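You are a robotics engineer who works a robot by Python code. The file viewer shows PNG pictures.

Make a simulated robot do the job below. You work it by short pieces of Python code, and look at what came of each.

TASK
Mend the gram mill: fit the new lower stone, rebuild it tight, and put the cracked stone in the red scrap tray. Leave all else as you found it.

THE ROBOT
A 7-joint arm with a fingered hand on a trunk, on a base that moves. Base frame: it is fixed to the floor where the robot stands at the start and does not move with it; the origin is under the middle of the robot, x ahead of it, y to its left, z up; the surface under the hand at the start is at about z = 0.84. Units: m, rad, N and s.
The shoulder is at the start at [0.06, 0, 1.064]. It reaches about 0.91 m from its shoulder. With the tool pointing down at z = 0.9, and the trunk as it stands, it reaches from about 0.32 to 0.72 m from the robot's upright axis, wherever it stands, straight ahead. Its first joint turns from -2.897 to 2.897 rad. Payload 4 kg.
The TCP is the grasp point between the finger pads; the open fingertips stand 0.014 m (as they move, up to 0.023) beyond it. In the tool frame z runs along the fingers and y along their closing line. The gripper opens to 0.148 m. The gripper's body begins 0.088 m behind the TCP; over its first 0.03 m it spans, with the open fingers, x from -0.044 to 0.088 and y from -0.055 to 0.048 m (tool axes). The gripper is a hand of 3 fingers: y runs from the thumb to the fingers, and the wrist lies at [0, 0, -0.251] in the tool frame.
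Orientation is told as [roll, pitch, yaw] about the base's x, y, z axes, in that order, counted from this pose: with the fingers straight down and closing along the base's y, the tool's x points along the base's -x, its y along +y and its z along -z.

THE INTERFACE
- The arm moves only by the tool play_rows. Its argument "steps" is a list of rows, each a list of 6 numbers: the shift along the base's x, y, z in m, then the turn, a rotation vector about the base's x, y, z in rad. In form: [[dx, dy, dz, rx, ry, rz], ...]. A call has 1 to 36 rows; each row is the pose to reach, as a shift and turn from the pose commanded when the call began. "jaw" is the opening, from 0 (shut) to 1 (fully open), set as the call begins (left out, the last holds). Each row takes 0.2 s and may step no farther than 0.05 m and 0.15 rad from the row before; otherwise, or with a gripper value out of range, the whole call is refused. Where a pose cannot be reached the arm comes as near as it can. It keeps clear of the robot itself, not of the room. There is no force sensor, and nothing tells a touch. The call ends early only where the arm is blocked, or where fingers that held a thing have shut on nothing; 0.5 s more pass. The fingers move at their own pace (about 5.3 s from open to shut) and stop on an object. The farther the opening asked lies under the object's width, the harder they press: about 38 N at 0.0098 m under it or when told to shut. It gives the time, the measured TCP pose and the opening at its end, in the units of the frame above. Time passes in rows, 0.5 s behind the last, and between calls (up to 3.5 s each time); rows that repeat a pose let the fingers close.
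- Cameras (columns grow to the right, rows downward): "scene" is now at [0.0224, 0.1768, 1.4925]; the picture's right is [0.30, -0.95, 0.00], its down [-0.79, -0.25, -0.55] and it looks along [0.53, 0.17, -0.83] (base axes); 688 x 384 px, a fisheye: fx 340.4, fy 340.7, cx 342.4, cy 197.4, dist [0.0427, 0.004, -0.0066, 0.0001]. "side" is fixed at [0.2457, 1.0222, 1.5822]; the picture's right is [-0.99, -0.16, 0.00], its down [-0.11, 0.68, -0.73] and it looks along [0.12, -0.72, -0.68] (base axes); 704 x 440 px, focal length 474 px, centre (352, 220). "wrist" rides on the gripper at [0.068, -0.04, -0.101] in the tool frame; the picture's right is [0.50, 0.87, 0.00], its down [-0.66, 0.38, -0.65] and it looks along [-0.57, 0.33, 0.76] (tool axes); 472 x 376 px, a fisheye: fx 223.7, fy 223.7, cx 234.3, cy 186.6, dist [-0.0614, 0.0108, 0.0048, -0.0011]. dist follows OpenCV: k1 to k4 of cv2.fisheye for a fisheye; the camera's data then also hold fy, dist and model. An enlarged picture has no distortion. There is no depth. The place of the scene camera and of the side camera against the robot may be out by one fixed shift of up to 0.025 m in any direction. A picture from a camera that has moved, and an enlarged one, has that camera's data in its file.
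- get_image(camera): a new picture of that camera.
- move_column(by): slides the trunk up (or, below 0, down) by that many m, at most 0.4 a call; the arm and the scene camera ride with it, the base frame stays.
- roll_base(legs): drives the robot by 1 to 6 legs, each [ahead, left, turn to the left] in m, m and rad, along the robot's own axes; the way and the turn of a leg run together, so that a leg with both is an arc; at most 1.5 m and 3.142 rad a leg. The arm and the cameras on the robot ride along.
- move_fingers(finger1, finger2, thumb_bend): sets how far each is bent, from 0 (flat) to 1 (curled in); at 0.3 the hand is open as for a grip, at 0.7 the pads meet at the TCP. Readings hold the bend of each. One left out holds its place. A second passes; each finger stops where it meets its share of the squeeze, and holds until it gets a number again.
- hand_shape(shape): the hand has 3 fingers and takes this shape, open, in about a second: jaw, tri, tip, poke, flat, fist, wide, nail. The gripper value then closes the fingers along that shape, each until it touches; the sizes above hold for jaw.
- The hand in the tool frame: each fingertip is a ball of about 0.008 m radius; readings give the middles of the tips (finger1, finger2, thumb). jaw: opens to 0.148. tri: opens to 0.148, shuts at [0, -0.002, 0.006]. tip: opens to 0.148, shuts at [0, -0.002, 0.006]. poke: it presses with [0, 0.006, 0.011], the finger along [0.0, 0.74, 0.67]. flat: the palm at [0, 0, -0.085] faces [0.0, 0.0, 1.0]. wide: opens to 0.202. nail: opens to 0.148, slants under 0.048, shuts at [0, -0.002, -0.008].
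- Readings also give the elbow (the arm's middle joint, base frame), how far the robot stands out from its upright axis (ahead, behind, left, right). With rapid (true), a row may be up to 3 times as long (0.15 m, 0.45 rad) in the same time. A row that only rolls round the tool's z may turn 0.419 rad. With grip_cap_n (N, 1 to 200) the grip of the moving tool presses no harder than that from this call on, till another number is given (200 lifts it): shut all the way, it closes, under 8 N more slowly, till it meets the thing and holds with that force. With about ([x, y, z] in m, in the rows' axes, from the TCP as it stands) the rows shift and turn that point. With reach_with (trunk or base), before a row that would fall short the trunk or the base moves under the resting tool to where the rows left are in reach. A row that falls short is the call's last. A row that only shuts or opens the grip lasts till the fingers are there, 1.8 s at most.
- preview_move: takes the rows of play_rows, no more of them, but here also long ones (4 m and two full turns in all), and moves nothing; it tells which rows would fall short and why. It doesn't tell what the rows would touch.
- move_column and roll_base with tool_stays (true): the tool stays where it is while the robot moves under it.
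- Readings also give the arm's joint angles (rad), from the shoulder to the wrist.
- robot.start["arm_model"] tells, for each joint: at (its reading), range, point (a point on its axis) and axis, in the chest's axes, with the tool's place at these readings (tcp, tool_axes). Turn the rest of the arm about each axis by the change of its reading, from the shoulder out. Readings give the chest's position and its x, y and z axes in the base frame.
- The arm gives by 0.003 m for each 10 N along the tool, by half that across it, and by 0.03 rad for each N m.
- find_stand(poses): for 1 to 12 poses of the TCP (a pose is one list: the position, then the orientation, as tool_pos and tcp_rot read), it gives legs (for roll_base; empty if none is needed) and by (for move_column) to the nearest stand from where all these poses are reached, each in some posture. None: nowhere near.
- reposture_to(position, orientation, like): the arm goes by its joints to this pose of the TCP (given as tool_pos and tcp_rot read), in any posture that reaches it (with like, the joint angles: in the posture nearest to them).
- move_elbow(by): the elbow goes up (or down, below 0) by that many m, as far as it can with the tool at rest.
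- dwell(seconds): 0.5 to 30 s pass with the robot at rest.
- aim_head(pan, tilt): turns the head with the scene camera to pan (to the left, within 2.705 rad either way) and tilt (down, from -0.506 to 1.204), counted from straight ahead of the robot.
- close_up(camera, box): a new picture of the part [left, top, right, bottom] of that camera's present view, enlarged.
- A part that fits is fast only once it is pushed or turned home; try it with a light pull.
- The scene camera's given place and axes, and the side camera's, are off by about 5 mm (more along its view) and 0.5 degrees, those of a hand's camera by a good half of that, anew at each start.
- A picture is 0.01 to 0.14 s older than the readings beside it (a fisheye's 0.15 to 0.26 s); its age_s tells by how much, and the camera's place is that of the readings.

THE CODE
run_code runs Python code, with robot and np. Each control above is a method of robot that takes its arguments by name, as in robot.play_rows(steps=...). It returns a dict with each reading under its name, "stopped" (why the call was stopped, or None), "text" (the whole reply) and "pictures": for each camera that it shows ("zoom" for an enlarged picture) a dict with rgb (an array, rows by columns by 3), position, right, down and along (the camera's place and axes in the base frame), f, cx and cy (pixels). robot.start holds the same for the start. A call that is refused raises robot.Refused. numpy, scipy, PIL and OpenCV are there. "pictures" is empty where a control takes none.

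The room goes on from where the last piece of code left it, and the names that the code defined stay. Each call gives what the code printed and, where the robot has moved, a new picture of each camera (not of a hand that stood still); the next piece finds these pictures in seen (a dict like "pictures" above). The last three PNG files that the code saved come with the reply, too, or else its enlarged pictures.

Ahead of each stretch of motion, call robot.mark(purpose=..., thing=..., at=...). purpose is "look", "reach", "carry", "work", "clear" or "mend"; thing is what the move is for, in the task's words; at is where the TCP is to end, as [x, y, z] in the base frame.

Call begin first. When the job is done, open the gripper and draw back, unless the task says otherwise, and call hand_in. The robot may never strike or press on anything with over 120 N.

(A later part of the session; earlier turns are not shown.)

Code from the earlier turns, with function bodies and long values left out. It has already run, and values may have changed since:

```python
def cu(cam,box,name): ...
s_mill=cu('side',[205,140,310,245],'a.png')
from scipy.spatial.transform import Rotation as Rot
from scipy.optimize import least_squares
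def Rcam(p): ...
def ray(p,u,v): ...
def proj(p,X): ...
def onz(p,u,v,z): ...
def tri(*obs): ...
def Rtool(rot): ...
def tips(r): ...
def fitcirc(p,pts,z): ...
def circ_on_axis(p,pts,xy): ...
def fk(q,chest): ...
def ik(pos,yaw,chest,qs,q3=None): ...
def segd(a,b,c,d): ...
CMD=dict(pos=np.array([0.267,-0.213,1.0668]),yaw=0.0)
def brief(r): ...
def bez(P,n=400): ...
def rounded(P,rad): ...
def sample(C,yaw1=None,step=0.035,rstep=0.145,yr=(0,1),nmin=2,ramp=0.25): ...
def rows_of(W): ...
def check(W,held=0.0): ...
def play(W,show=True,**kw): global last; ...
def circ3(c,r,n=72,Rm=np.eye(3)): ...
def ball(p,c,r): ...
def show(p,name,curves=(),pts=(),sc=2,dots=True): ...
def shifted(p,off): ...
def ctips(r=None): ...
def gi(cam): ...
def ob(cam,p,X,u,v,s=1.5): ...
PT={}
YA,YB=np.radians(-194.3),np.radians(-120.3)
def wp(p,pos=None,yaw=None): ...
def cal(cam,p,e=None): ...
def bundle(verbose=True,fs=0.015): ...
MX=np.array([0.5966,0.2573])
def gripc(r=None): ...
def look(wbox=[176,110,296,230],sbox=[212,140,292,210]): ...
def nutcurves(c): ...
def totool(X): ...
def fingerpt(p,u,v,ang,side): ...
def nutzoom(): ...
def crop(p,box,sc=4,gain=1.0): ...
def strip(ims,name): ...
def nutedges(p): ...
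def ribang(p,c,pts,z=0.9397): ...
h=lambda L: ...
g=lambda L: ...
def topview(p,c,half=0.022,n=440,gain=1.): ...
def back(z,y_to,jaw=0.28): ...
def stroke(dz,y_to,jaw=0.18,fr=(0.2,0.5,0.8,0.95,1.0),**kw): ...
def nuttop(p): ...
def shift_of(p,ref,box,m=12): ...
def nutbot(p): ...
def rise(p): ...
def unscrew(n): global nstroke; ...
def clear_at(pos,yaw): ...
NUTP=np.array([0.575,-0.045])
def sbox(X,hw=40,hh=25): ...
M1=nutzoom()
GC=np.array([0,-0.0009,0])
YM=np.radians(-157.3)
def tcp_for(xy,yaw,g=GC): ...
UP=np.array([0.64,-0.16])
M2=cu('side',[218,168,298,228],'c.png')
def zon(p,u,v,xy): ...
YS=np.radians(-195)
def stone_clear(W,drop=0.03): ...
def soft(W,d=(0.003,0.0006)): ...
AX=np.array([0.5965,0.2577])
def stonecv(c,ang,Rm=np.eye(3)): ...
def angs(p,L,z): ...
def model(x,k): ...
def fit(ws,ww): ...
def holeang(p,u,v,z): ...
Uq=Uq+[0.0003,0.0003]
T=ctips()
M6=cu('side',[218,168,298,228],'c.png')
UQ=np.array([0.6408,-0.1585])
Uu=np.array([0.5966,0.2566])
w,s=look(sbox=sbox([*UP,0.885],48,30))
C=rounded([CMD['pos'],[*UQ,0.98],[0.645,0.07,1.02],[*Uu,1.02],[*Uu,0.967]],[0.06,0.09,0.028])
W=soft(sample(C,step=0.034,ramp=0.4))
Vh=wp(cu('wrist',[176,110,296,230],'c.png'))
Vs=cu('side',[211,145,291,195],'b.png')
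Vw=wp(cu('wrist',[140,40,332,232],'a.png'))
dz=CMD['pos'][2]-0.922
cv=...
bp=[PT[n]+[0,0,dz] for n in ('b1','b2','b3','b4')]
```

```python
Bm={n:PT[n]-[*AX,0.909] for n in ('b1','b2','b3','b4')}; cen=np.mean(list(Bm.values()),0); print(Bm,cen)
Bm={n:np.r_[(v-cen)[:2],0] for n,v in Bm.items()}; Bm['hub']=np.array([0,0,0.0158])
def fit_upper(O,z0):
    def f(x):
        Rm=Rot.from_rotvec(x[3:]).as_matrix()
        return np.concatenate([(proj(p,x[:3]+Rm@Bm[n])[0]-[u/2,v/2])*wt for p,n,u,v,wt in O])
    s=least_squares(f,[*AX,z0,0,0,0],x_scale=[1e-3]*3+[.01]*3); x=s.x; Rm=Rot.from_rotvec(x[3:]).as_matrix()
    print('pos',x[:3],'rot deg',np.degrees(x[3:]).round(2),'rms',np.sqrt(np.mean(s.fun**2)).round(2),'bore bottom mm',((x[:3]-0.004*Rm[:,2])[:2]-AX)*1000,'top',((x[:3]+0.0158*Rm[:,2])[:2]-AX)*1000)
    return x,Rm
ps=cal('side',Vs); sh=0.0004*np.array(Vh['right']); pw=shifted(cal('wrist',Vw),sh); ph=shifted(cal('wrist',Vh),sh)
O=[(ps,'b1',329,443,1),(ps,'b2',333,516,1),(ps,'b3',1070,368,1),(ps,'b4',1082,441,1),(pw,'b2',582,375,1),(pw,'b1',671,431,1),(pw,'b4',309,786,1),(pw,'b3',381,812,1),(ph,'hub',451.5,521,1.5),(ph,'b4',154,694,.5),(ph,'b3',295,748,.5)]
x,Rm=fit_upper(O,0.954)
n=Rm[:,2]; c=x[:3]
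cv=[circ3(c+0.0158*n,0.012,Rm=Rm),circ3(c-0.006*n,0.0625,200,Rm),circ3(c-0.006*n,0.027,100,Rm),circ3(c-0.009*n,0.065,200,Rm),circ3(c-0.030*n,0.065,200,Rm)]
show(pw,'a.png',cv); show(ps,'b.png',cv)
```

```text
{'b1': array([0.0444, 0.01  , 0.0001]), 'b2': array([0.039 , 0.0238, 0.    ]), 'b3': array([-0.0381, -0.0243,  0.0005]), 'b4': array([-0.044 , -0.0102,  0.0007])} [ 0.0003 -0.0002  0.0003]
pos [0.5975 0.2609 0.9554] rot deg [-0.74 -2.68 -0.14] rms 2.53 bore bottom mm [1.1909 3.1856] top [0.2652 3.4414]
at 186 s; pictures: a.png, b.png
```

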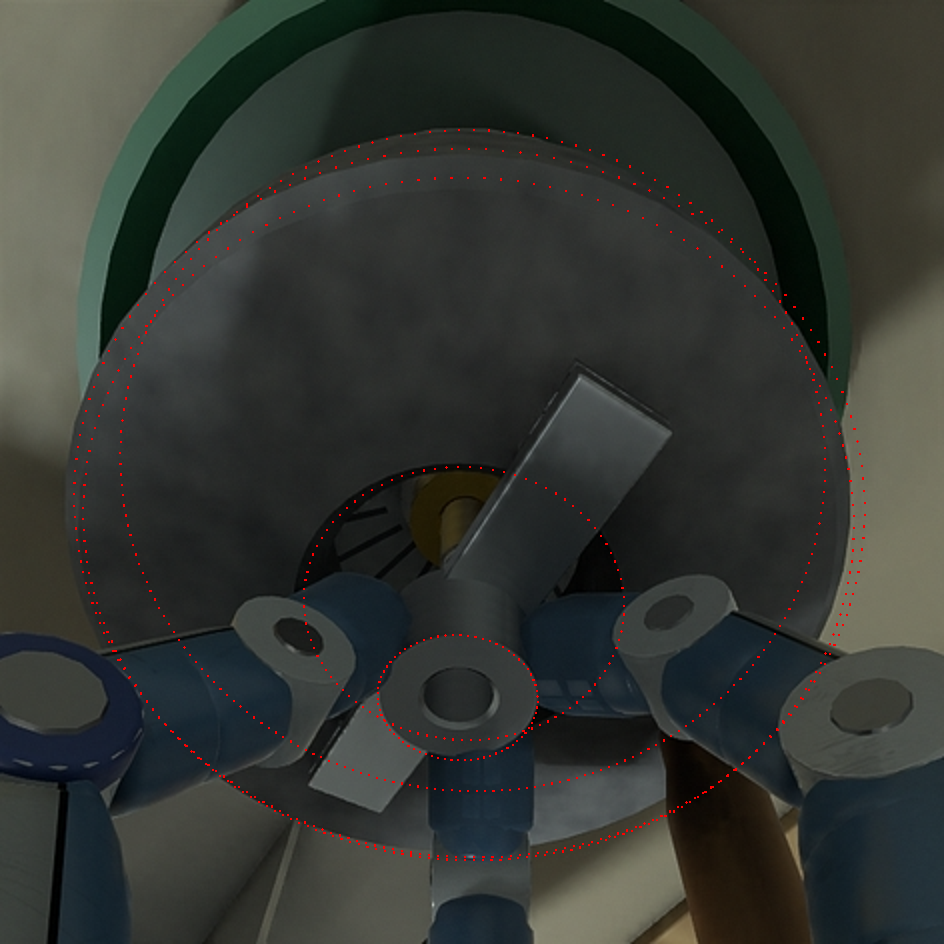

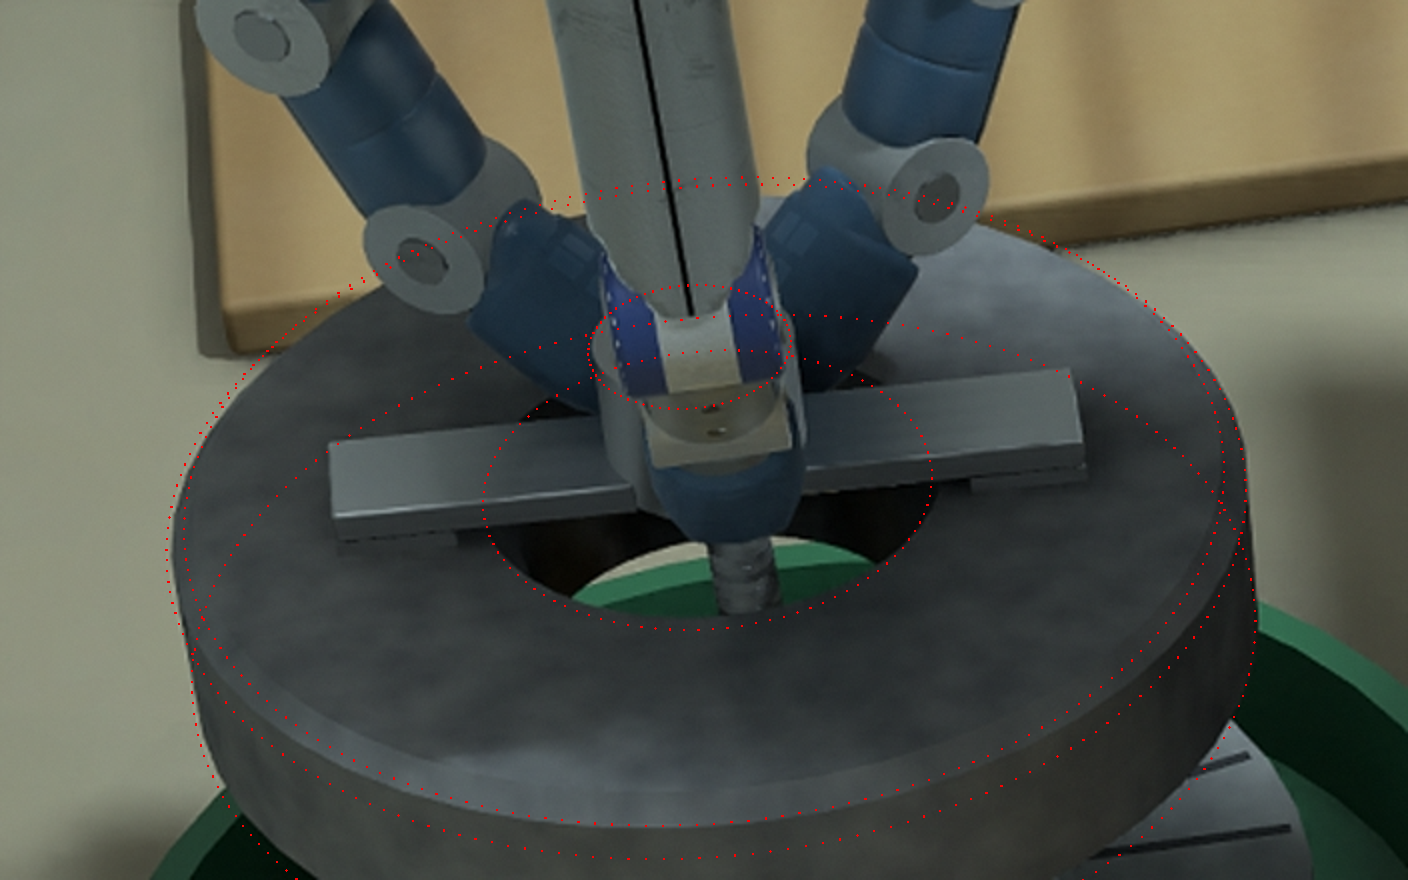

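```python
def fit_upper(O,E,z0):
    def f(x):
        Rm=Rot.from_rotvec(x[3:6]).as_matrix(); n=Rm[:,2]
        res=[(proj(p,x[:3]+Rm@Bm[k])[0]-[u/2,v/2])*wt for p,k,u,v,wt in O]
        for p,kind,L in E:
            rr,zz=(x[6],x[7]) if kind=='out' else (x[6]-0.003,x[7]+0.003)
            uv=proj(p,circ3(x[:3]+zz*n,rr,1500,Rm))
            for u,v in L:
                q=np.array([u/2,v/2]); i=np.linalg.norm(uv[:-1]-q,axis=1).argmin(); t=uv[i+1]-uv[i]; t/=np.linalg.norm(t); d=q-uv[i]
                res.append([d[0]*t[1]-d[1]*t[0]])
        res.append([(x[6]-0.065)/0.0003,(x[7]+0.009)/0.0005])
        return np.concatenate(res)
    s=least_squares(f,[*AX,z0,0,0,0,0.065,-0.009],x_scale=[1e-3]*3+[.01]*3+[1e-3]*2); x=s.x; Rm=Rot.from_rotvec(x[3:6]).as_matrix()
    print('pos',x[:3],'rot deg',np.degrees(x[3:6]).round(2),x[6:],'rms',np.sqrt(np.mean(s.fun**2)).round(2),'bore bottom mm',((x[:3]-0.004*Rm[:,2])[:2]-AX)*1000,'top',((x[:3]+0.0158*Rm[:,2])[:2]-AX)*1000)
    return x,Rm
E=[(ps,'out',[(660,828),(400,786),(1000,752),(173,535),(1246,455)]),(ps,'in',[(775,197),(660,785)]),(pw,'out',[(67,510),(849,520),(470,154),(103,350),(822,375),(560,844),(300,820),(822,638),(97,645)]),(pw,'in',[(470,191)])]
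x,Rm=fit_upper(O,E,0.954)
fit_upper([o for o in O if o[0] is not ps],[e for e in E if e[0] is not ps],0.954)
n=Rm[:,2]; c=x[:3]
cv=[circ3(c+0.0158*n,0.012,Rm=Rm),circ3(c+(x[7]+0.003)*n,x[6]-0.003,200,Rm),circ3(c+(x[7]+0.003)*n,0.027,100,Rm),circ3(c+x[7]*n,x[6],200,Rm),circ3(c-0.030*n,x[6],200,Rm)]
show(pw,'a.png',cv); show(ps,'b.png',cv)
```

```text
pos [0.5973 0.2613 0.9555] rot deg [ 2.02 -1.55 -0.07] [ 0.0642 -0.0075] rms 2.44 bore bottom mm [0.8908 3.779 ] top [0.355  3.0809]
pos [0.5967 0.2606 0.9534] rot deg [ 1.07 -1.14 -0.16] [ 0.0651 -0.0083] rms 0.79 bore bottom mm [0.2526 2.995 ] top [-0.1414  2.6272]
at 186 s; pictures: a.png, b.png
```

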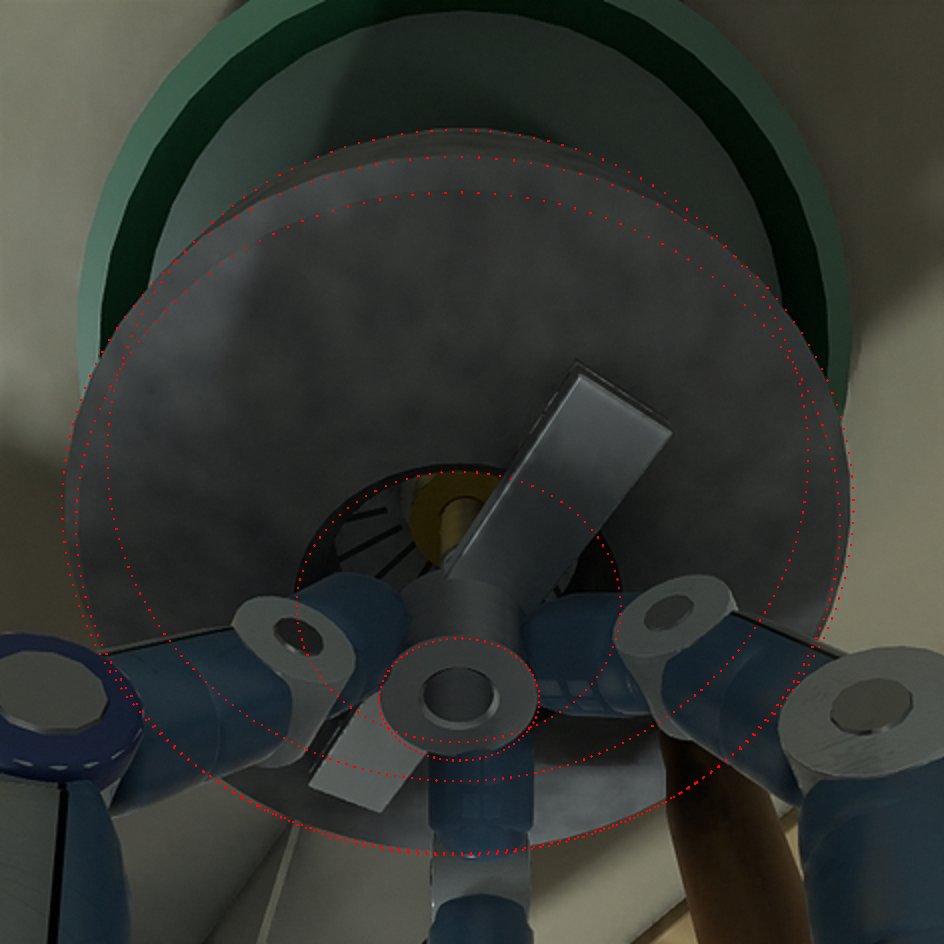

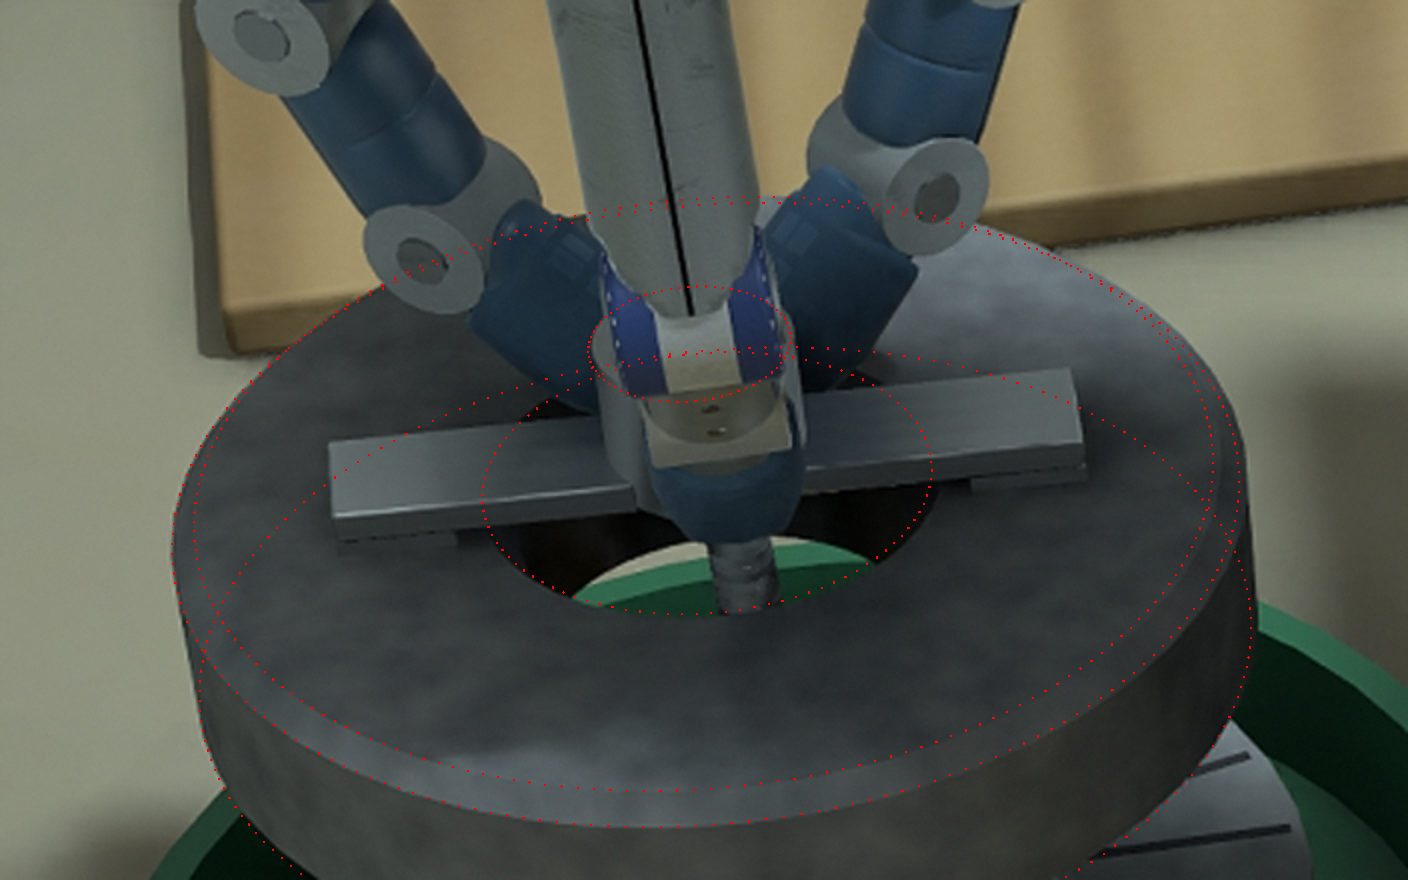

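```python
Uu2=Uu+[-0.0007,-0.0032]
r=play([[*(Uu+(Uu2-Uu)*0.7),0.9655,YM],[*Uu2,0.963,YM],[*Uu2,0.959,YM],[*Uu2,0.954,YM],[*Uu2,0.948,YM],[*Uu2,0.944,YM]]); print(gripc())
w,s=look(sbox=[215,150,295,200])
dz=CMD['pos'][2]-0.921
cv=[circ3([*AX,0.9248+dz],0.012),circ3([*AX,0.9248+dz],0.0062),circ3([*AX,0.9045+dz],0.0612,200),circ3([*AX,0.905],0.012)]
show(cal('wrist',w),'a.png',cv); show(cal('side',s),'b.png',cv)
```

```text
t 187.7 stop None pos [0.5952, 0.2529, 0.9445] rot [-0.003, -0.004, -2.742] w 0.0246 bend [0.67, 0.68, 0.62]
  cmd [0.5959 0.2534 0.944 ] -2.7454 q [-0.857, 1.098, -0.864, 1.145, 0.803, 1.229, 1.204] elbow [0.2821, 0.2162, 1.2819] chest [0.0019, -0.0002, 1.1499]
  tips [[0.0117, 0.0089, 0.004], [-0.0106, 0.0066, 0.0043], [0.0, -0.0202, 0.0045]]
(array([ 0.0018, -0.004 ]), np.float64(0.01628904246515346), array([0.004 , 0.0043, 0.0045]))
at 188 s; pictures: scene, wrist, side, a.png, b.png
```

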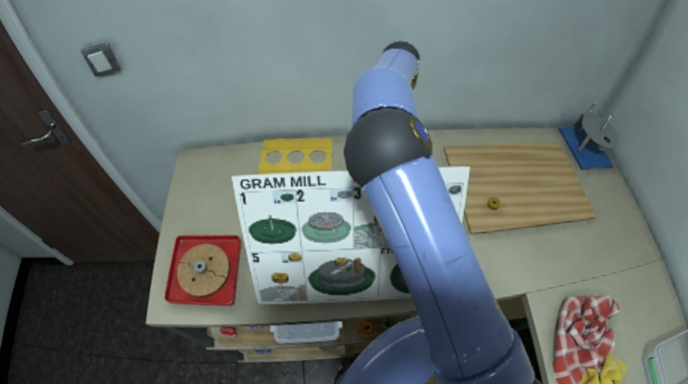

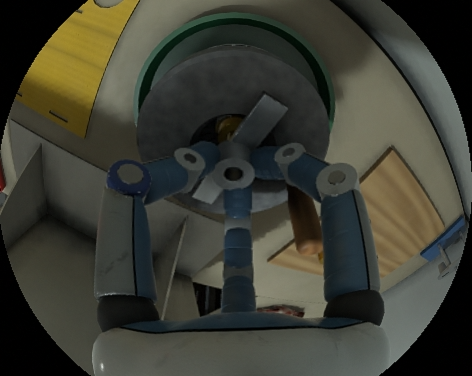

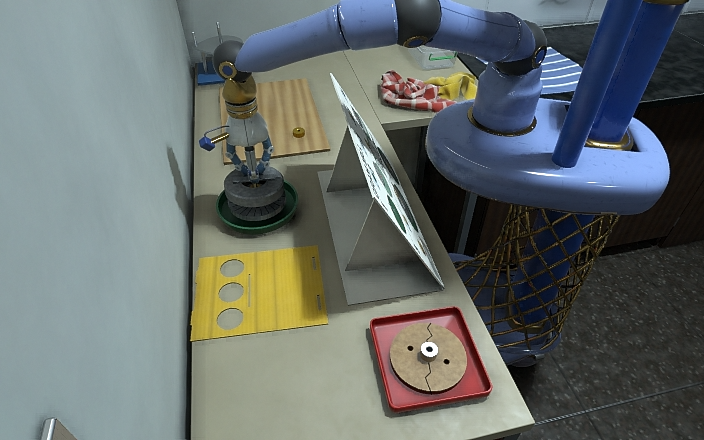

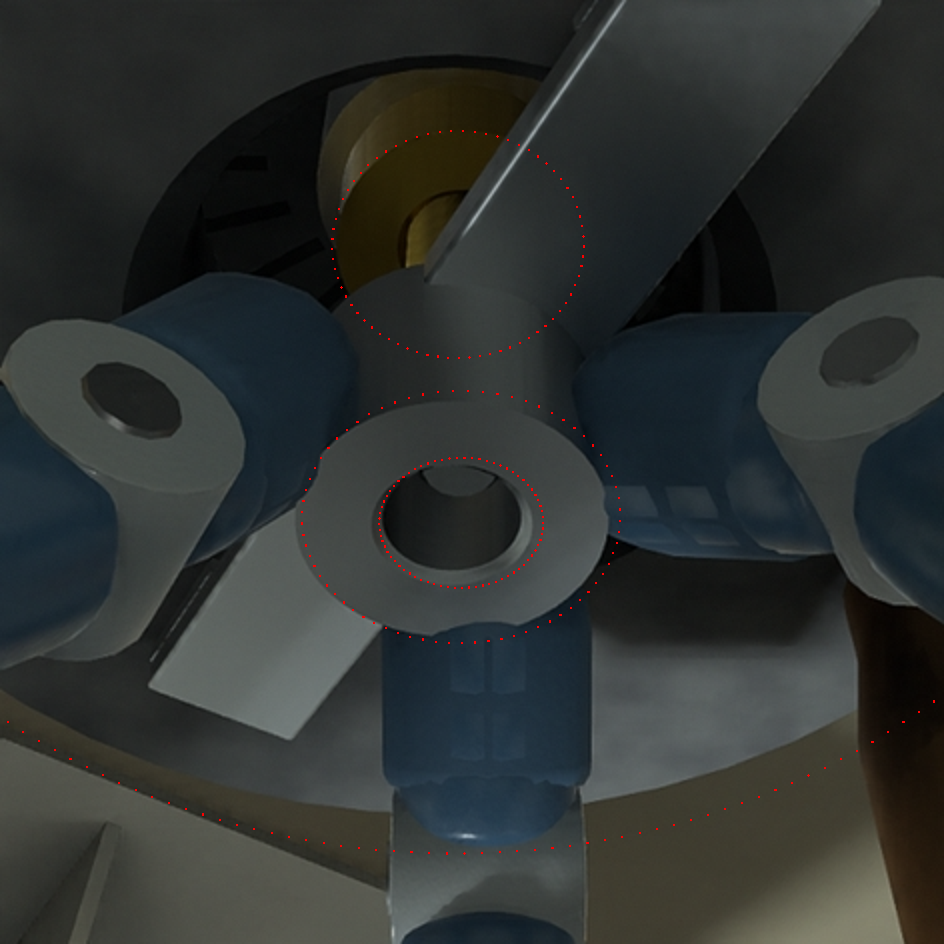

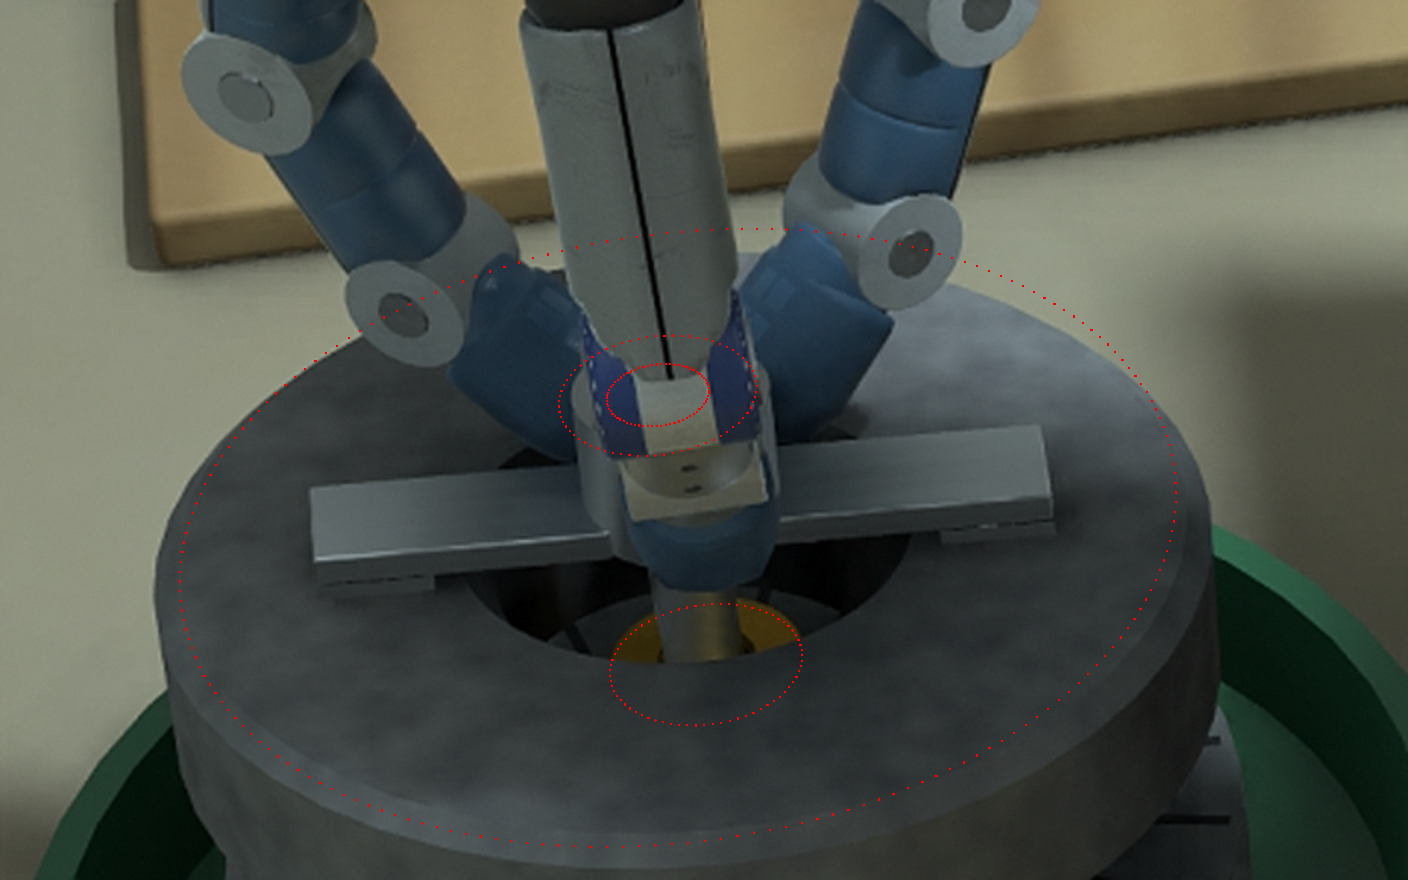

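```python
Uu3=Uu2+[0.0009,0.0]
r=play([[*(Uu2+(Uu3-Uu2)*0.6),0.9415,YM],[*Uu3,0.938,YM],[*Uu3,0.934,YM],[*Uu3,0.929,YM],[*Uu3,0.925,YM],[*Uu3,0.9225,YM],[*Uu3,0.921,YM]]); print(gripc())
w,s=look(sbox=[215,150,295,200])
cv=[circ3([*AX,0.9248],0.012),circ3([*AX,0.9248],0.0062),circ3([*AX,0.9035],0.062,200)]
show(cal('wrist',w),'a.png',cv); show(cal('side',s),'b.png',cv,[PT[n] for n in ('b1','b2','b3','b4')])
```

```text
t 189.4 stop None pos [0.5972, 0.2525, 0.9231] rot [-0.001, -0.005, -2.742] w 0.0246 bend [0.67, 0.69, 0.62]
  cmd [0.5968 0.2534 0.921 ] -2.7454 q [-0.848, 1.133, -0.843, 1.141, 0.813, 1.196, 1.203] elbow [0.2898, 0.2187, 1.2706] chest [0.0017, -0.0003, 1.1499]
  tips [[0.0117, 0.0089, 0.004], [-0.0112, 0.0063, 0.0038], [0.0, -0.0202, 0.0045]]
(array([ 0.0016, -0.0039]), np.float64(0.01634990877289365), array([0.004 , 0.0038, 0.0045]))
at 189 s; pictures: scene, wrist, side, a.png, b.png
```

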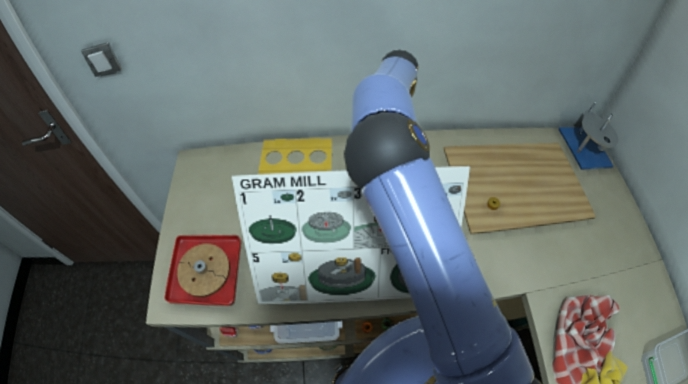

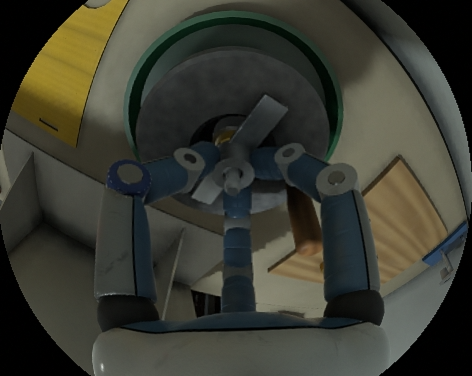

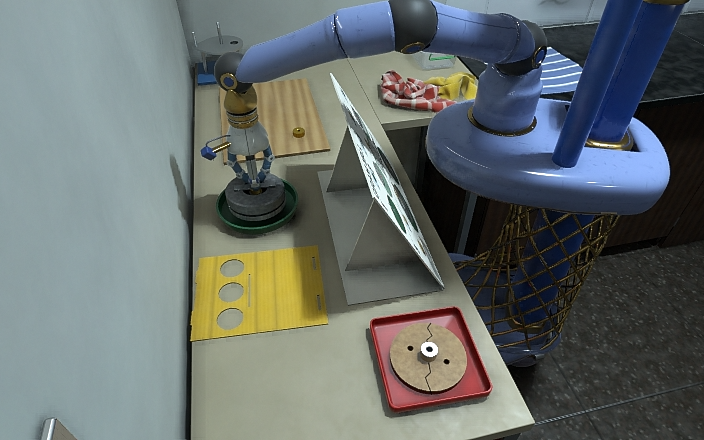

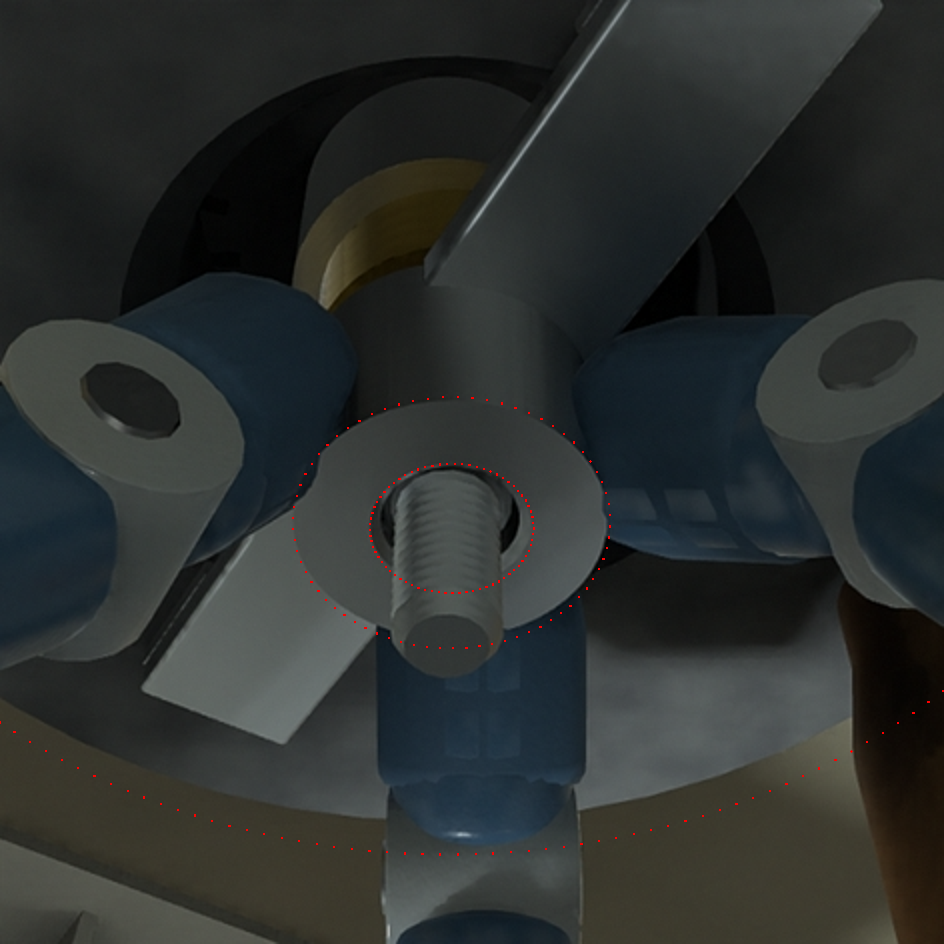

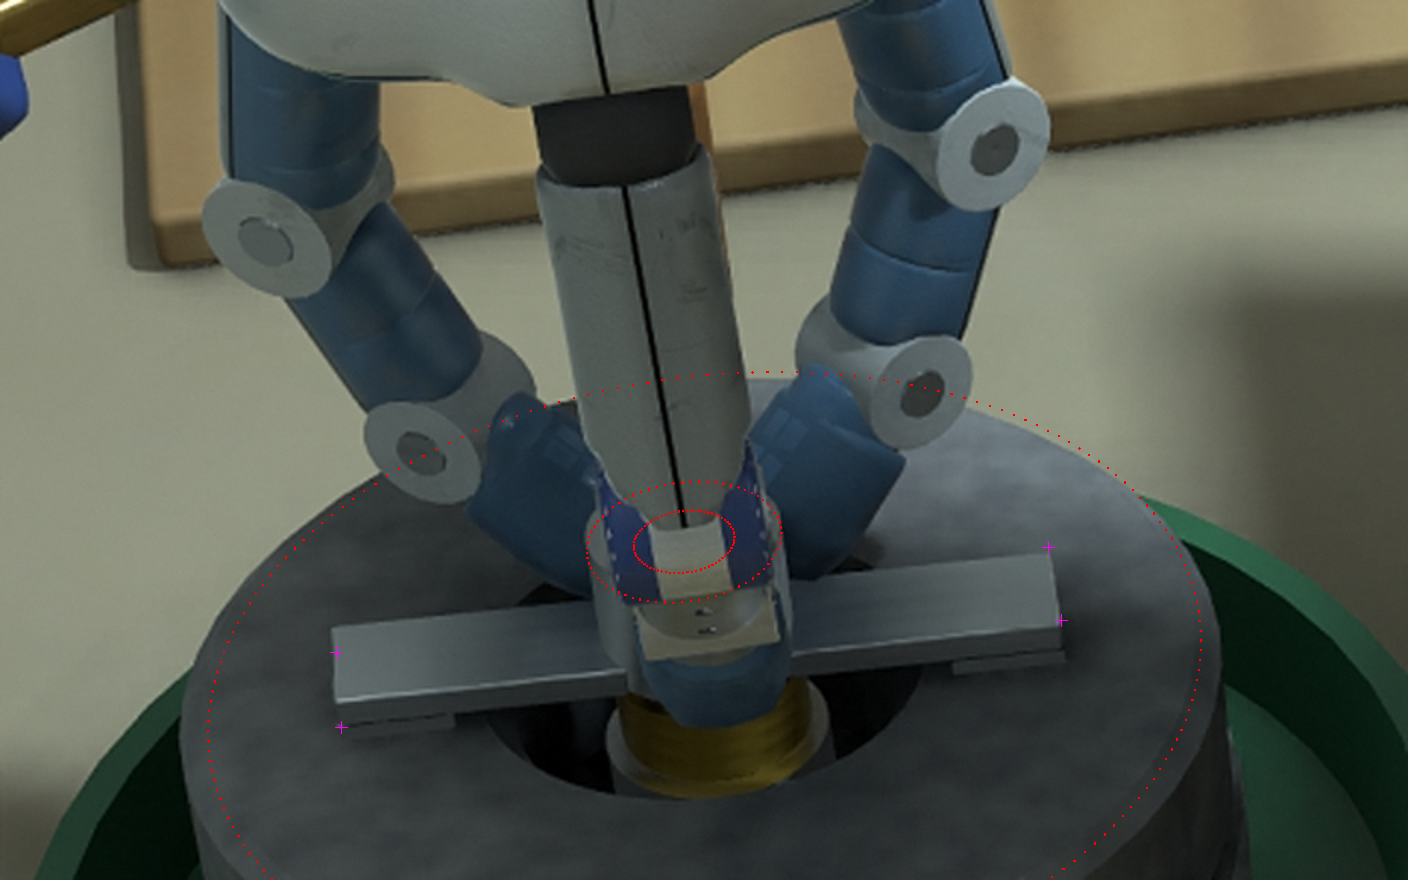

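```python
robot.mark(purpose='clear',thing='upper stone',at=[*Uu,0.94])
r=play([[*Uu3,0.921,YM],[*Uu3,0.9225,YM],[*(Uu3+Uu)/2,0.929,YM],[*Uu,0.942,YM]],jaw=0.29)
M7=nutzoom(); P2=cu('side',[205,140,310,245],'c.png')
strip([crop(M1,(150,230,560,440),2),crop(M7,(150,230,560,440),2)],'a.png')
strip([crop(s_mill,(200,180,500,360),3),crop(P2,(200,180,500,360),3)],'b.png')
w=wp(cu('wrist',[176,110,296,230],'c.png'))
print(shift_of(M7,M1,(155,310,230,390)),shift_of(M7,M1,(470,262,545,345)))
```

```text
t 191.9 stop None pos [0.5962, 0.2572, 0.9426] rot [-0.003, -0.002, -2.742] w 0.0437 bend [0.58, 0.59, 0.58]
  cmd [0.5966 0.2566 0.942 ] -2.7454 q [-0.852, 1.103, -0.85, 1.129, 0.796, 1.227, 1.218] elbow [0.2848, 0.2145, 1.28] chest [-0.0, -0.0002, 1.15]
  tips [[0.0262, 0.0149, 0.006], [-0.0271, 0.015, 0.0053], [0.0003, -0.0286, 0.0058]]
(array([-3.1946, -4.0045]), 0.7582107186317444) (array([-0.7341,  4.1624]), 0.7735728621482849)
at 192 s; pictures: scene, wrist, side, a.png, b.png, c.png
```

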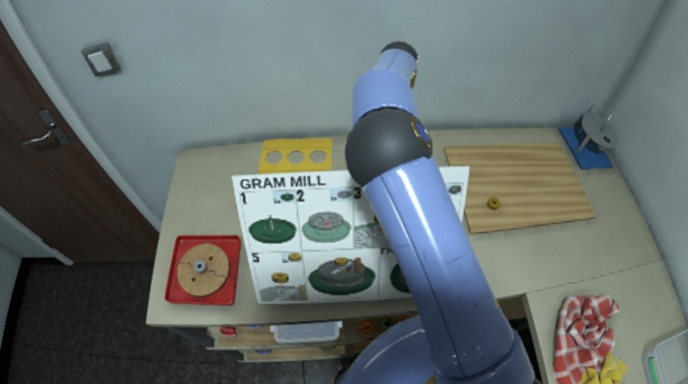

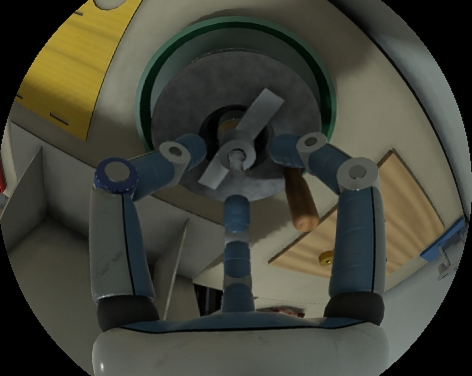

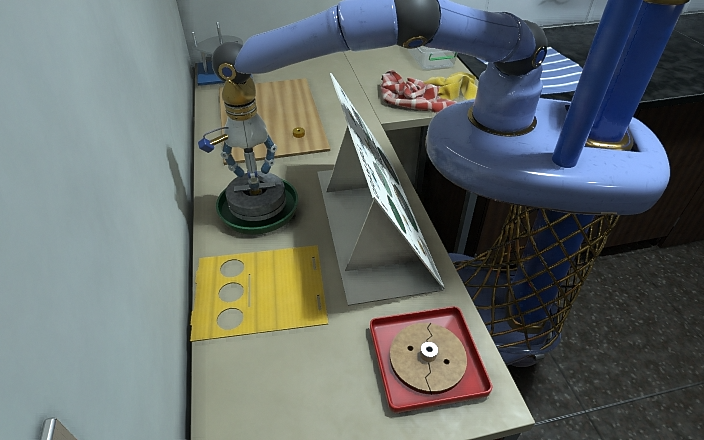

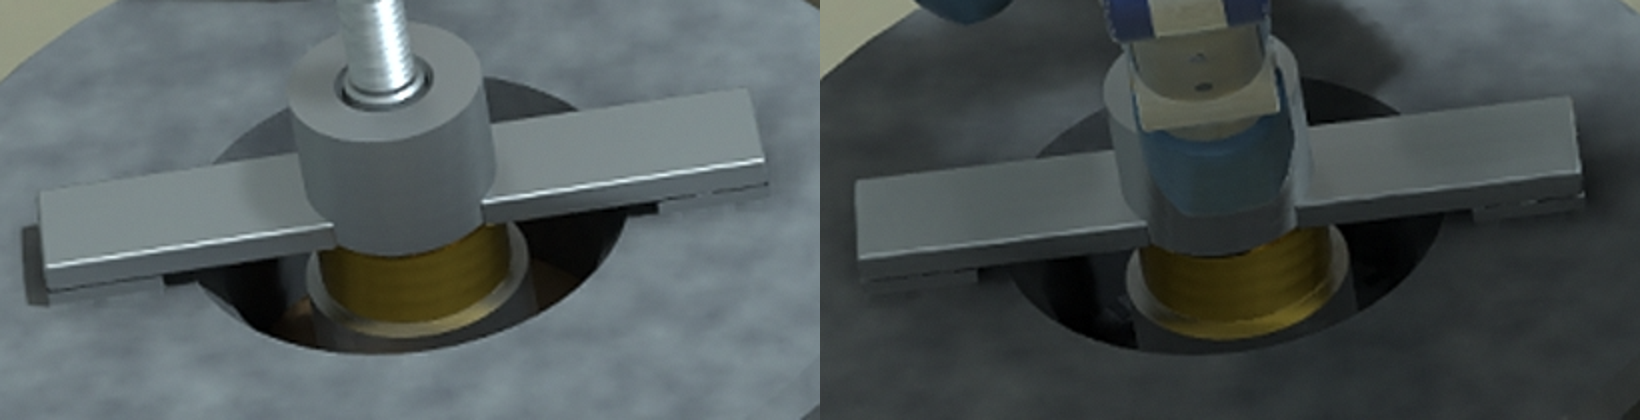

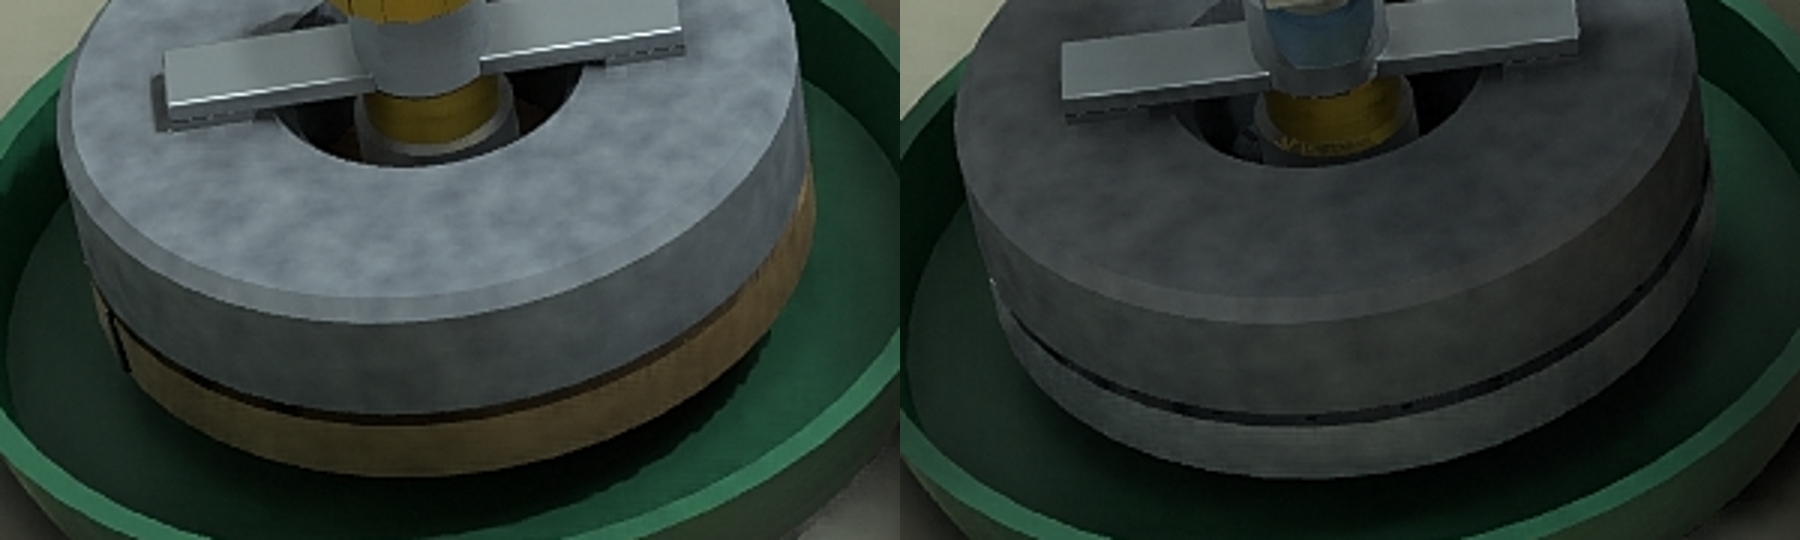

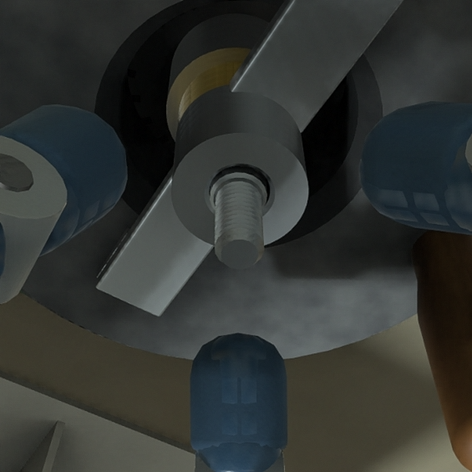

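```python
NQ=tcp_for([0.5754,-0.0448],YM)
robot.mark(purpose='reach',thing='brass nut',at=[*NQ,0.8645])
C=rounded([CMD['pos'],[*Uu,1.012],[0.625,0.09,1.005],[*NQ,0.96],[*NQ,0.8658]],[0.025,0.08,0.06])
W=soft(sample(C,step=0.044,ramp=0.35)); check(W)
r=play(W)
w,s=look(sbox=sbox([*NUTP,0.875])); T=ctips()
M8=nutzoom(); M8c=cu('scene',[345,120,425,190],'c.png')
strip([crop(M1,(150,10,560,440),1),crop(M8,(150,10,560,440),1),crop(M8c,(130,200,580,480),1)],'c.png')
show(cal('wrist',w),'a.png',[circ3([0.5754,-0.0448,0.863],0.016)]+[ball(w,t,0.008) for t in T])
print('handle shift px',shift_of(M8,M1,(262,14,365,120)))
```

```text
rows 16 forearm axis to card 0.113 tool axis to card 0.16 ik err 0.0 q end [-0.42  1.05 -0.78  1.57  0.88  0.91  0.5 ]
t 195.4 stop None pos [0.5771, -0.0472, 0.8655] rot [-0.003, -0.002, -2.742] w 0.0438 bend [0.58, 0.59, 0.58]
  cmd [ 0.5757 -0.0456  0.8658] -2.7454 q [-0.417, 1.042, -0.777, 1.564, 0.871, 0.915, 0.499] elbow [0.3453, 0.098, 1.295] chest [-0.0006, 0.0007, 1.1488]
  tips [[0.0262, 0.0149, 0.006], [-0.0271, 0.015, 0.0053], [0.0003, -0.0286, 0.0058]]
handle shift px (array([ 8.0283, -1.2176]), 0.9092138409614563)
at 195 s; pictures: scene, wrist, side, b.png, c.png, a.png
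```

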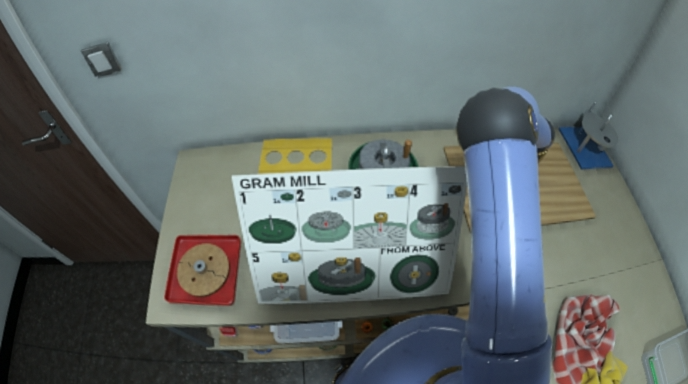

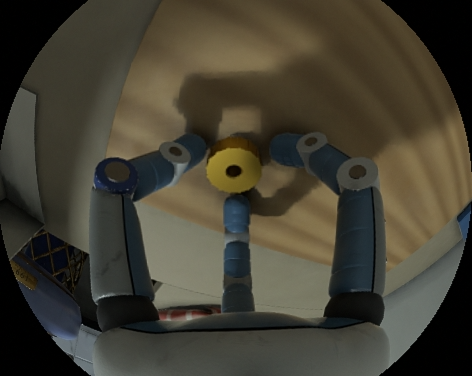

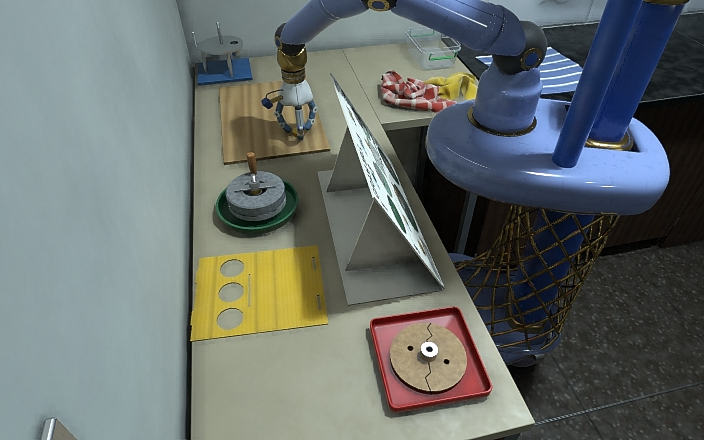

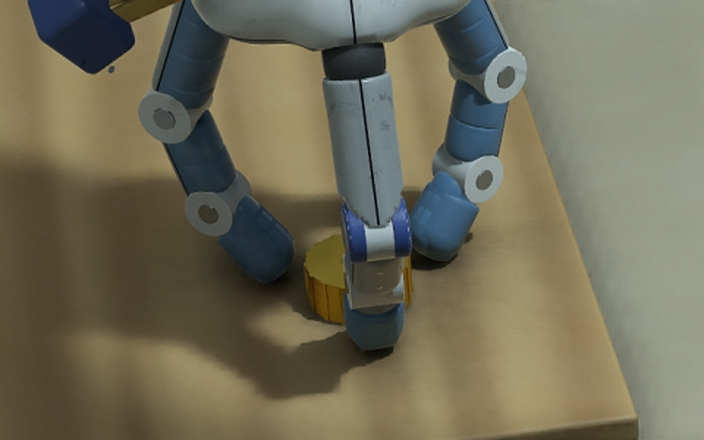

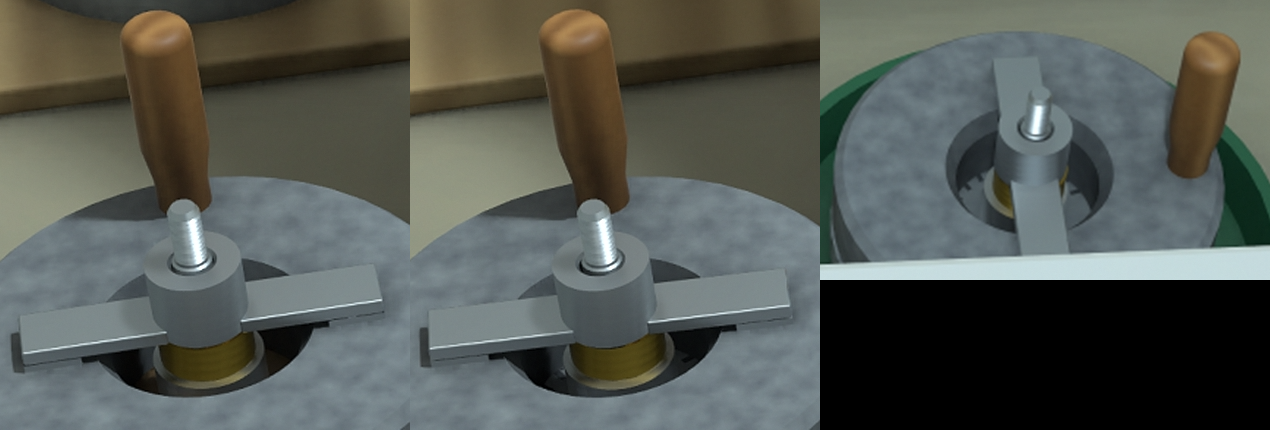

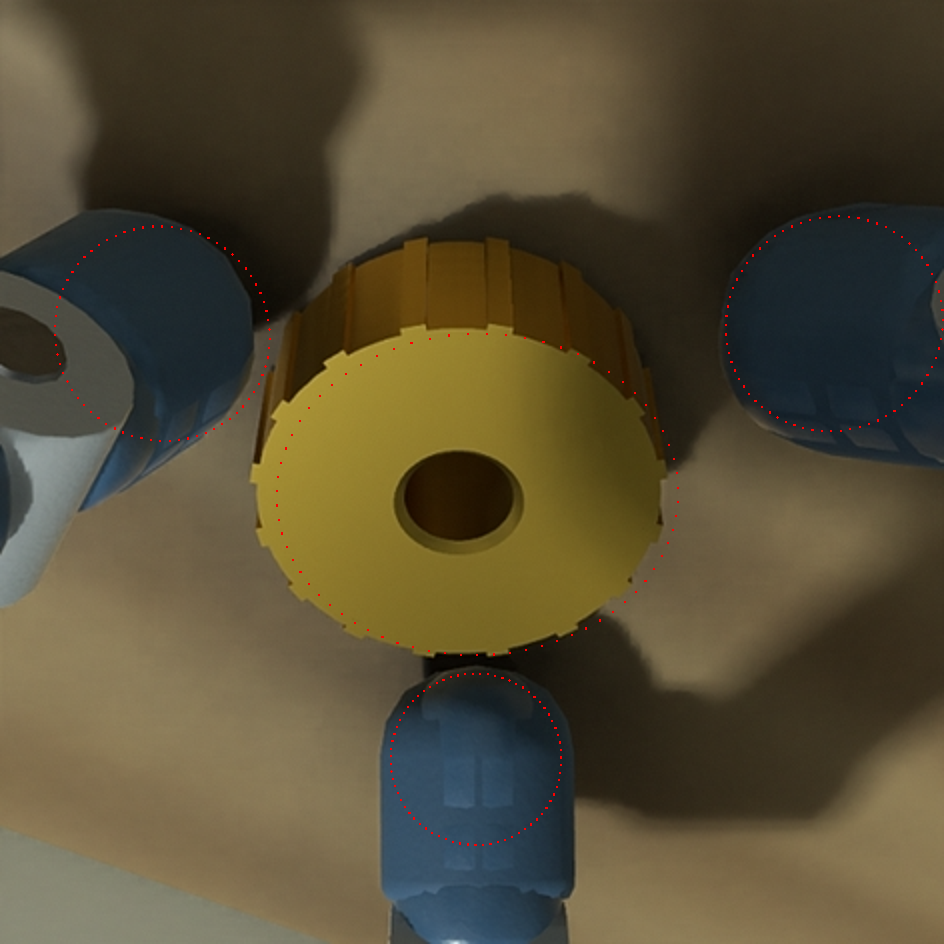

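```python
YA2,YB2=YA-np.radians(2.2),YB-np.radians(2.2)
NQ=NQ+[-0.0012,0.0009]
robot.mark(purpose='carry',thing='brass nut, onto the spindle',at=[*MX,0.945])
r=play([[*NQ,0.8645,YM]]*5+[[*NQ,0.867,YM],[*NQ,0.875,YM]],jaw=0.18,grip_cap_n=20); print(gripc())
assert 0.0195<gripc()[1]<0.024
C=rounded([CMD['pos'],[*NQ,0.96],[0.625,0.09,1.008],[*MX,1.012],[*MX,0.960]],[0.06,0.08,0.025])
W=soft(sample(C,yaw1=YB2,step=0.04,yr=(0.1,0.65),ramp=0.35)); check(W)
r=play(W); print(gripc())
w,s=look(sbox=[215,150,295,200])
cv=[circ3([*AX,0.9595],0.016),circ3([*AX,0.9475],0.016),circ3([*AX,0.9595],0.0051),circ3([*AX,0.9248],0.012),circ3([*AX,0.9246],0.005)]
show(cal('wrist',w),'a.png',cv,[[*AX,0.9418]]); show(cal('side',s),'b.png',cv,[[*AX,0.9418]])
```

```text
t 197.3 stop None pos [0.5736, -0.0453, 0.8761] rot [-0.003, -0.002, -2.742] w 0.0296 bend [0.62, 0.64, 0.63]
  cmd [ 0.5745 -0.0447  0.875 ] -2.7454 q [-0.428, 1.019, -0.785, 1.578, 0.859, 0.923, 0.508] elbow [0.3445, 0.1007, 1.3031] chest [-0.0005, 0.0007, 1.1488]
  tips [[0.0206, 0.0113, 0.0047], [-0.0179, 0.0106, 0.0038], [0.0002, -0.021, 0.0053]]
(array([0.0015, 0.0007]), np.float64(0.02178960880772734), array([0.0047, 0.0038, 0.0053]))
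rows 17 forearm axis to card 0.124 tool axis to card 0.16 ik err 0.0 q end [-0.81  1.04 -0.74  1.12  0.67  1.21  0.67]
t 201.1 stop None pos [0.5957, 0.2564, 0.9612] rot [0.0, 0.004, -2.138] w 0.0296 bend [0.62, 0.64, 0.63]
  cmd [0.5966 0.2573 0.96  ] -2.138 q [-0.805, 1.028, -0.726, 1.129, 0.656, 1.203, 0.672] elbow [0.2883, 0.2024, 1.2986] chest [0.0003, -0.0002, 1.1495]
  tips [[0.0198, 0.0115, 0.0054], [-0.0172, 0.0106, 0.0051], [0.0002, -0.021, 0.0053]]
(array([0.0016, 0.0003]), np.float64(0.021382980918415517), array([0.0054, 0.0051, 0.0053]))
at 201 s; pictures: scene, wrist, side, a.png, b.png
```

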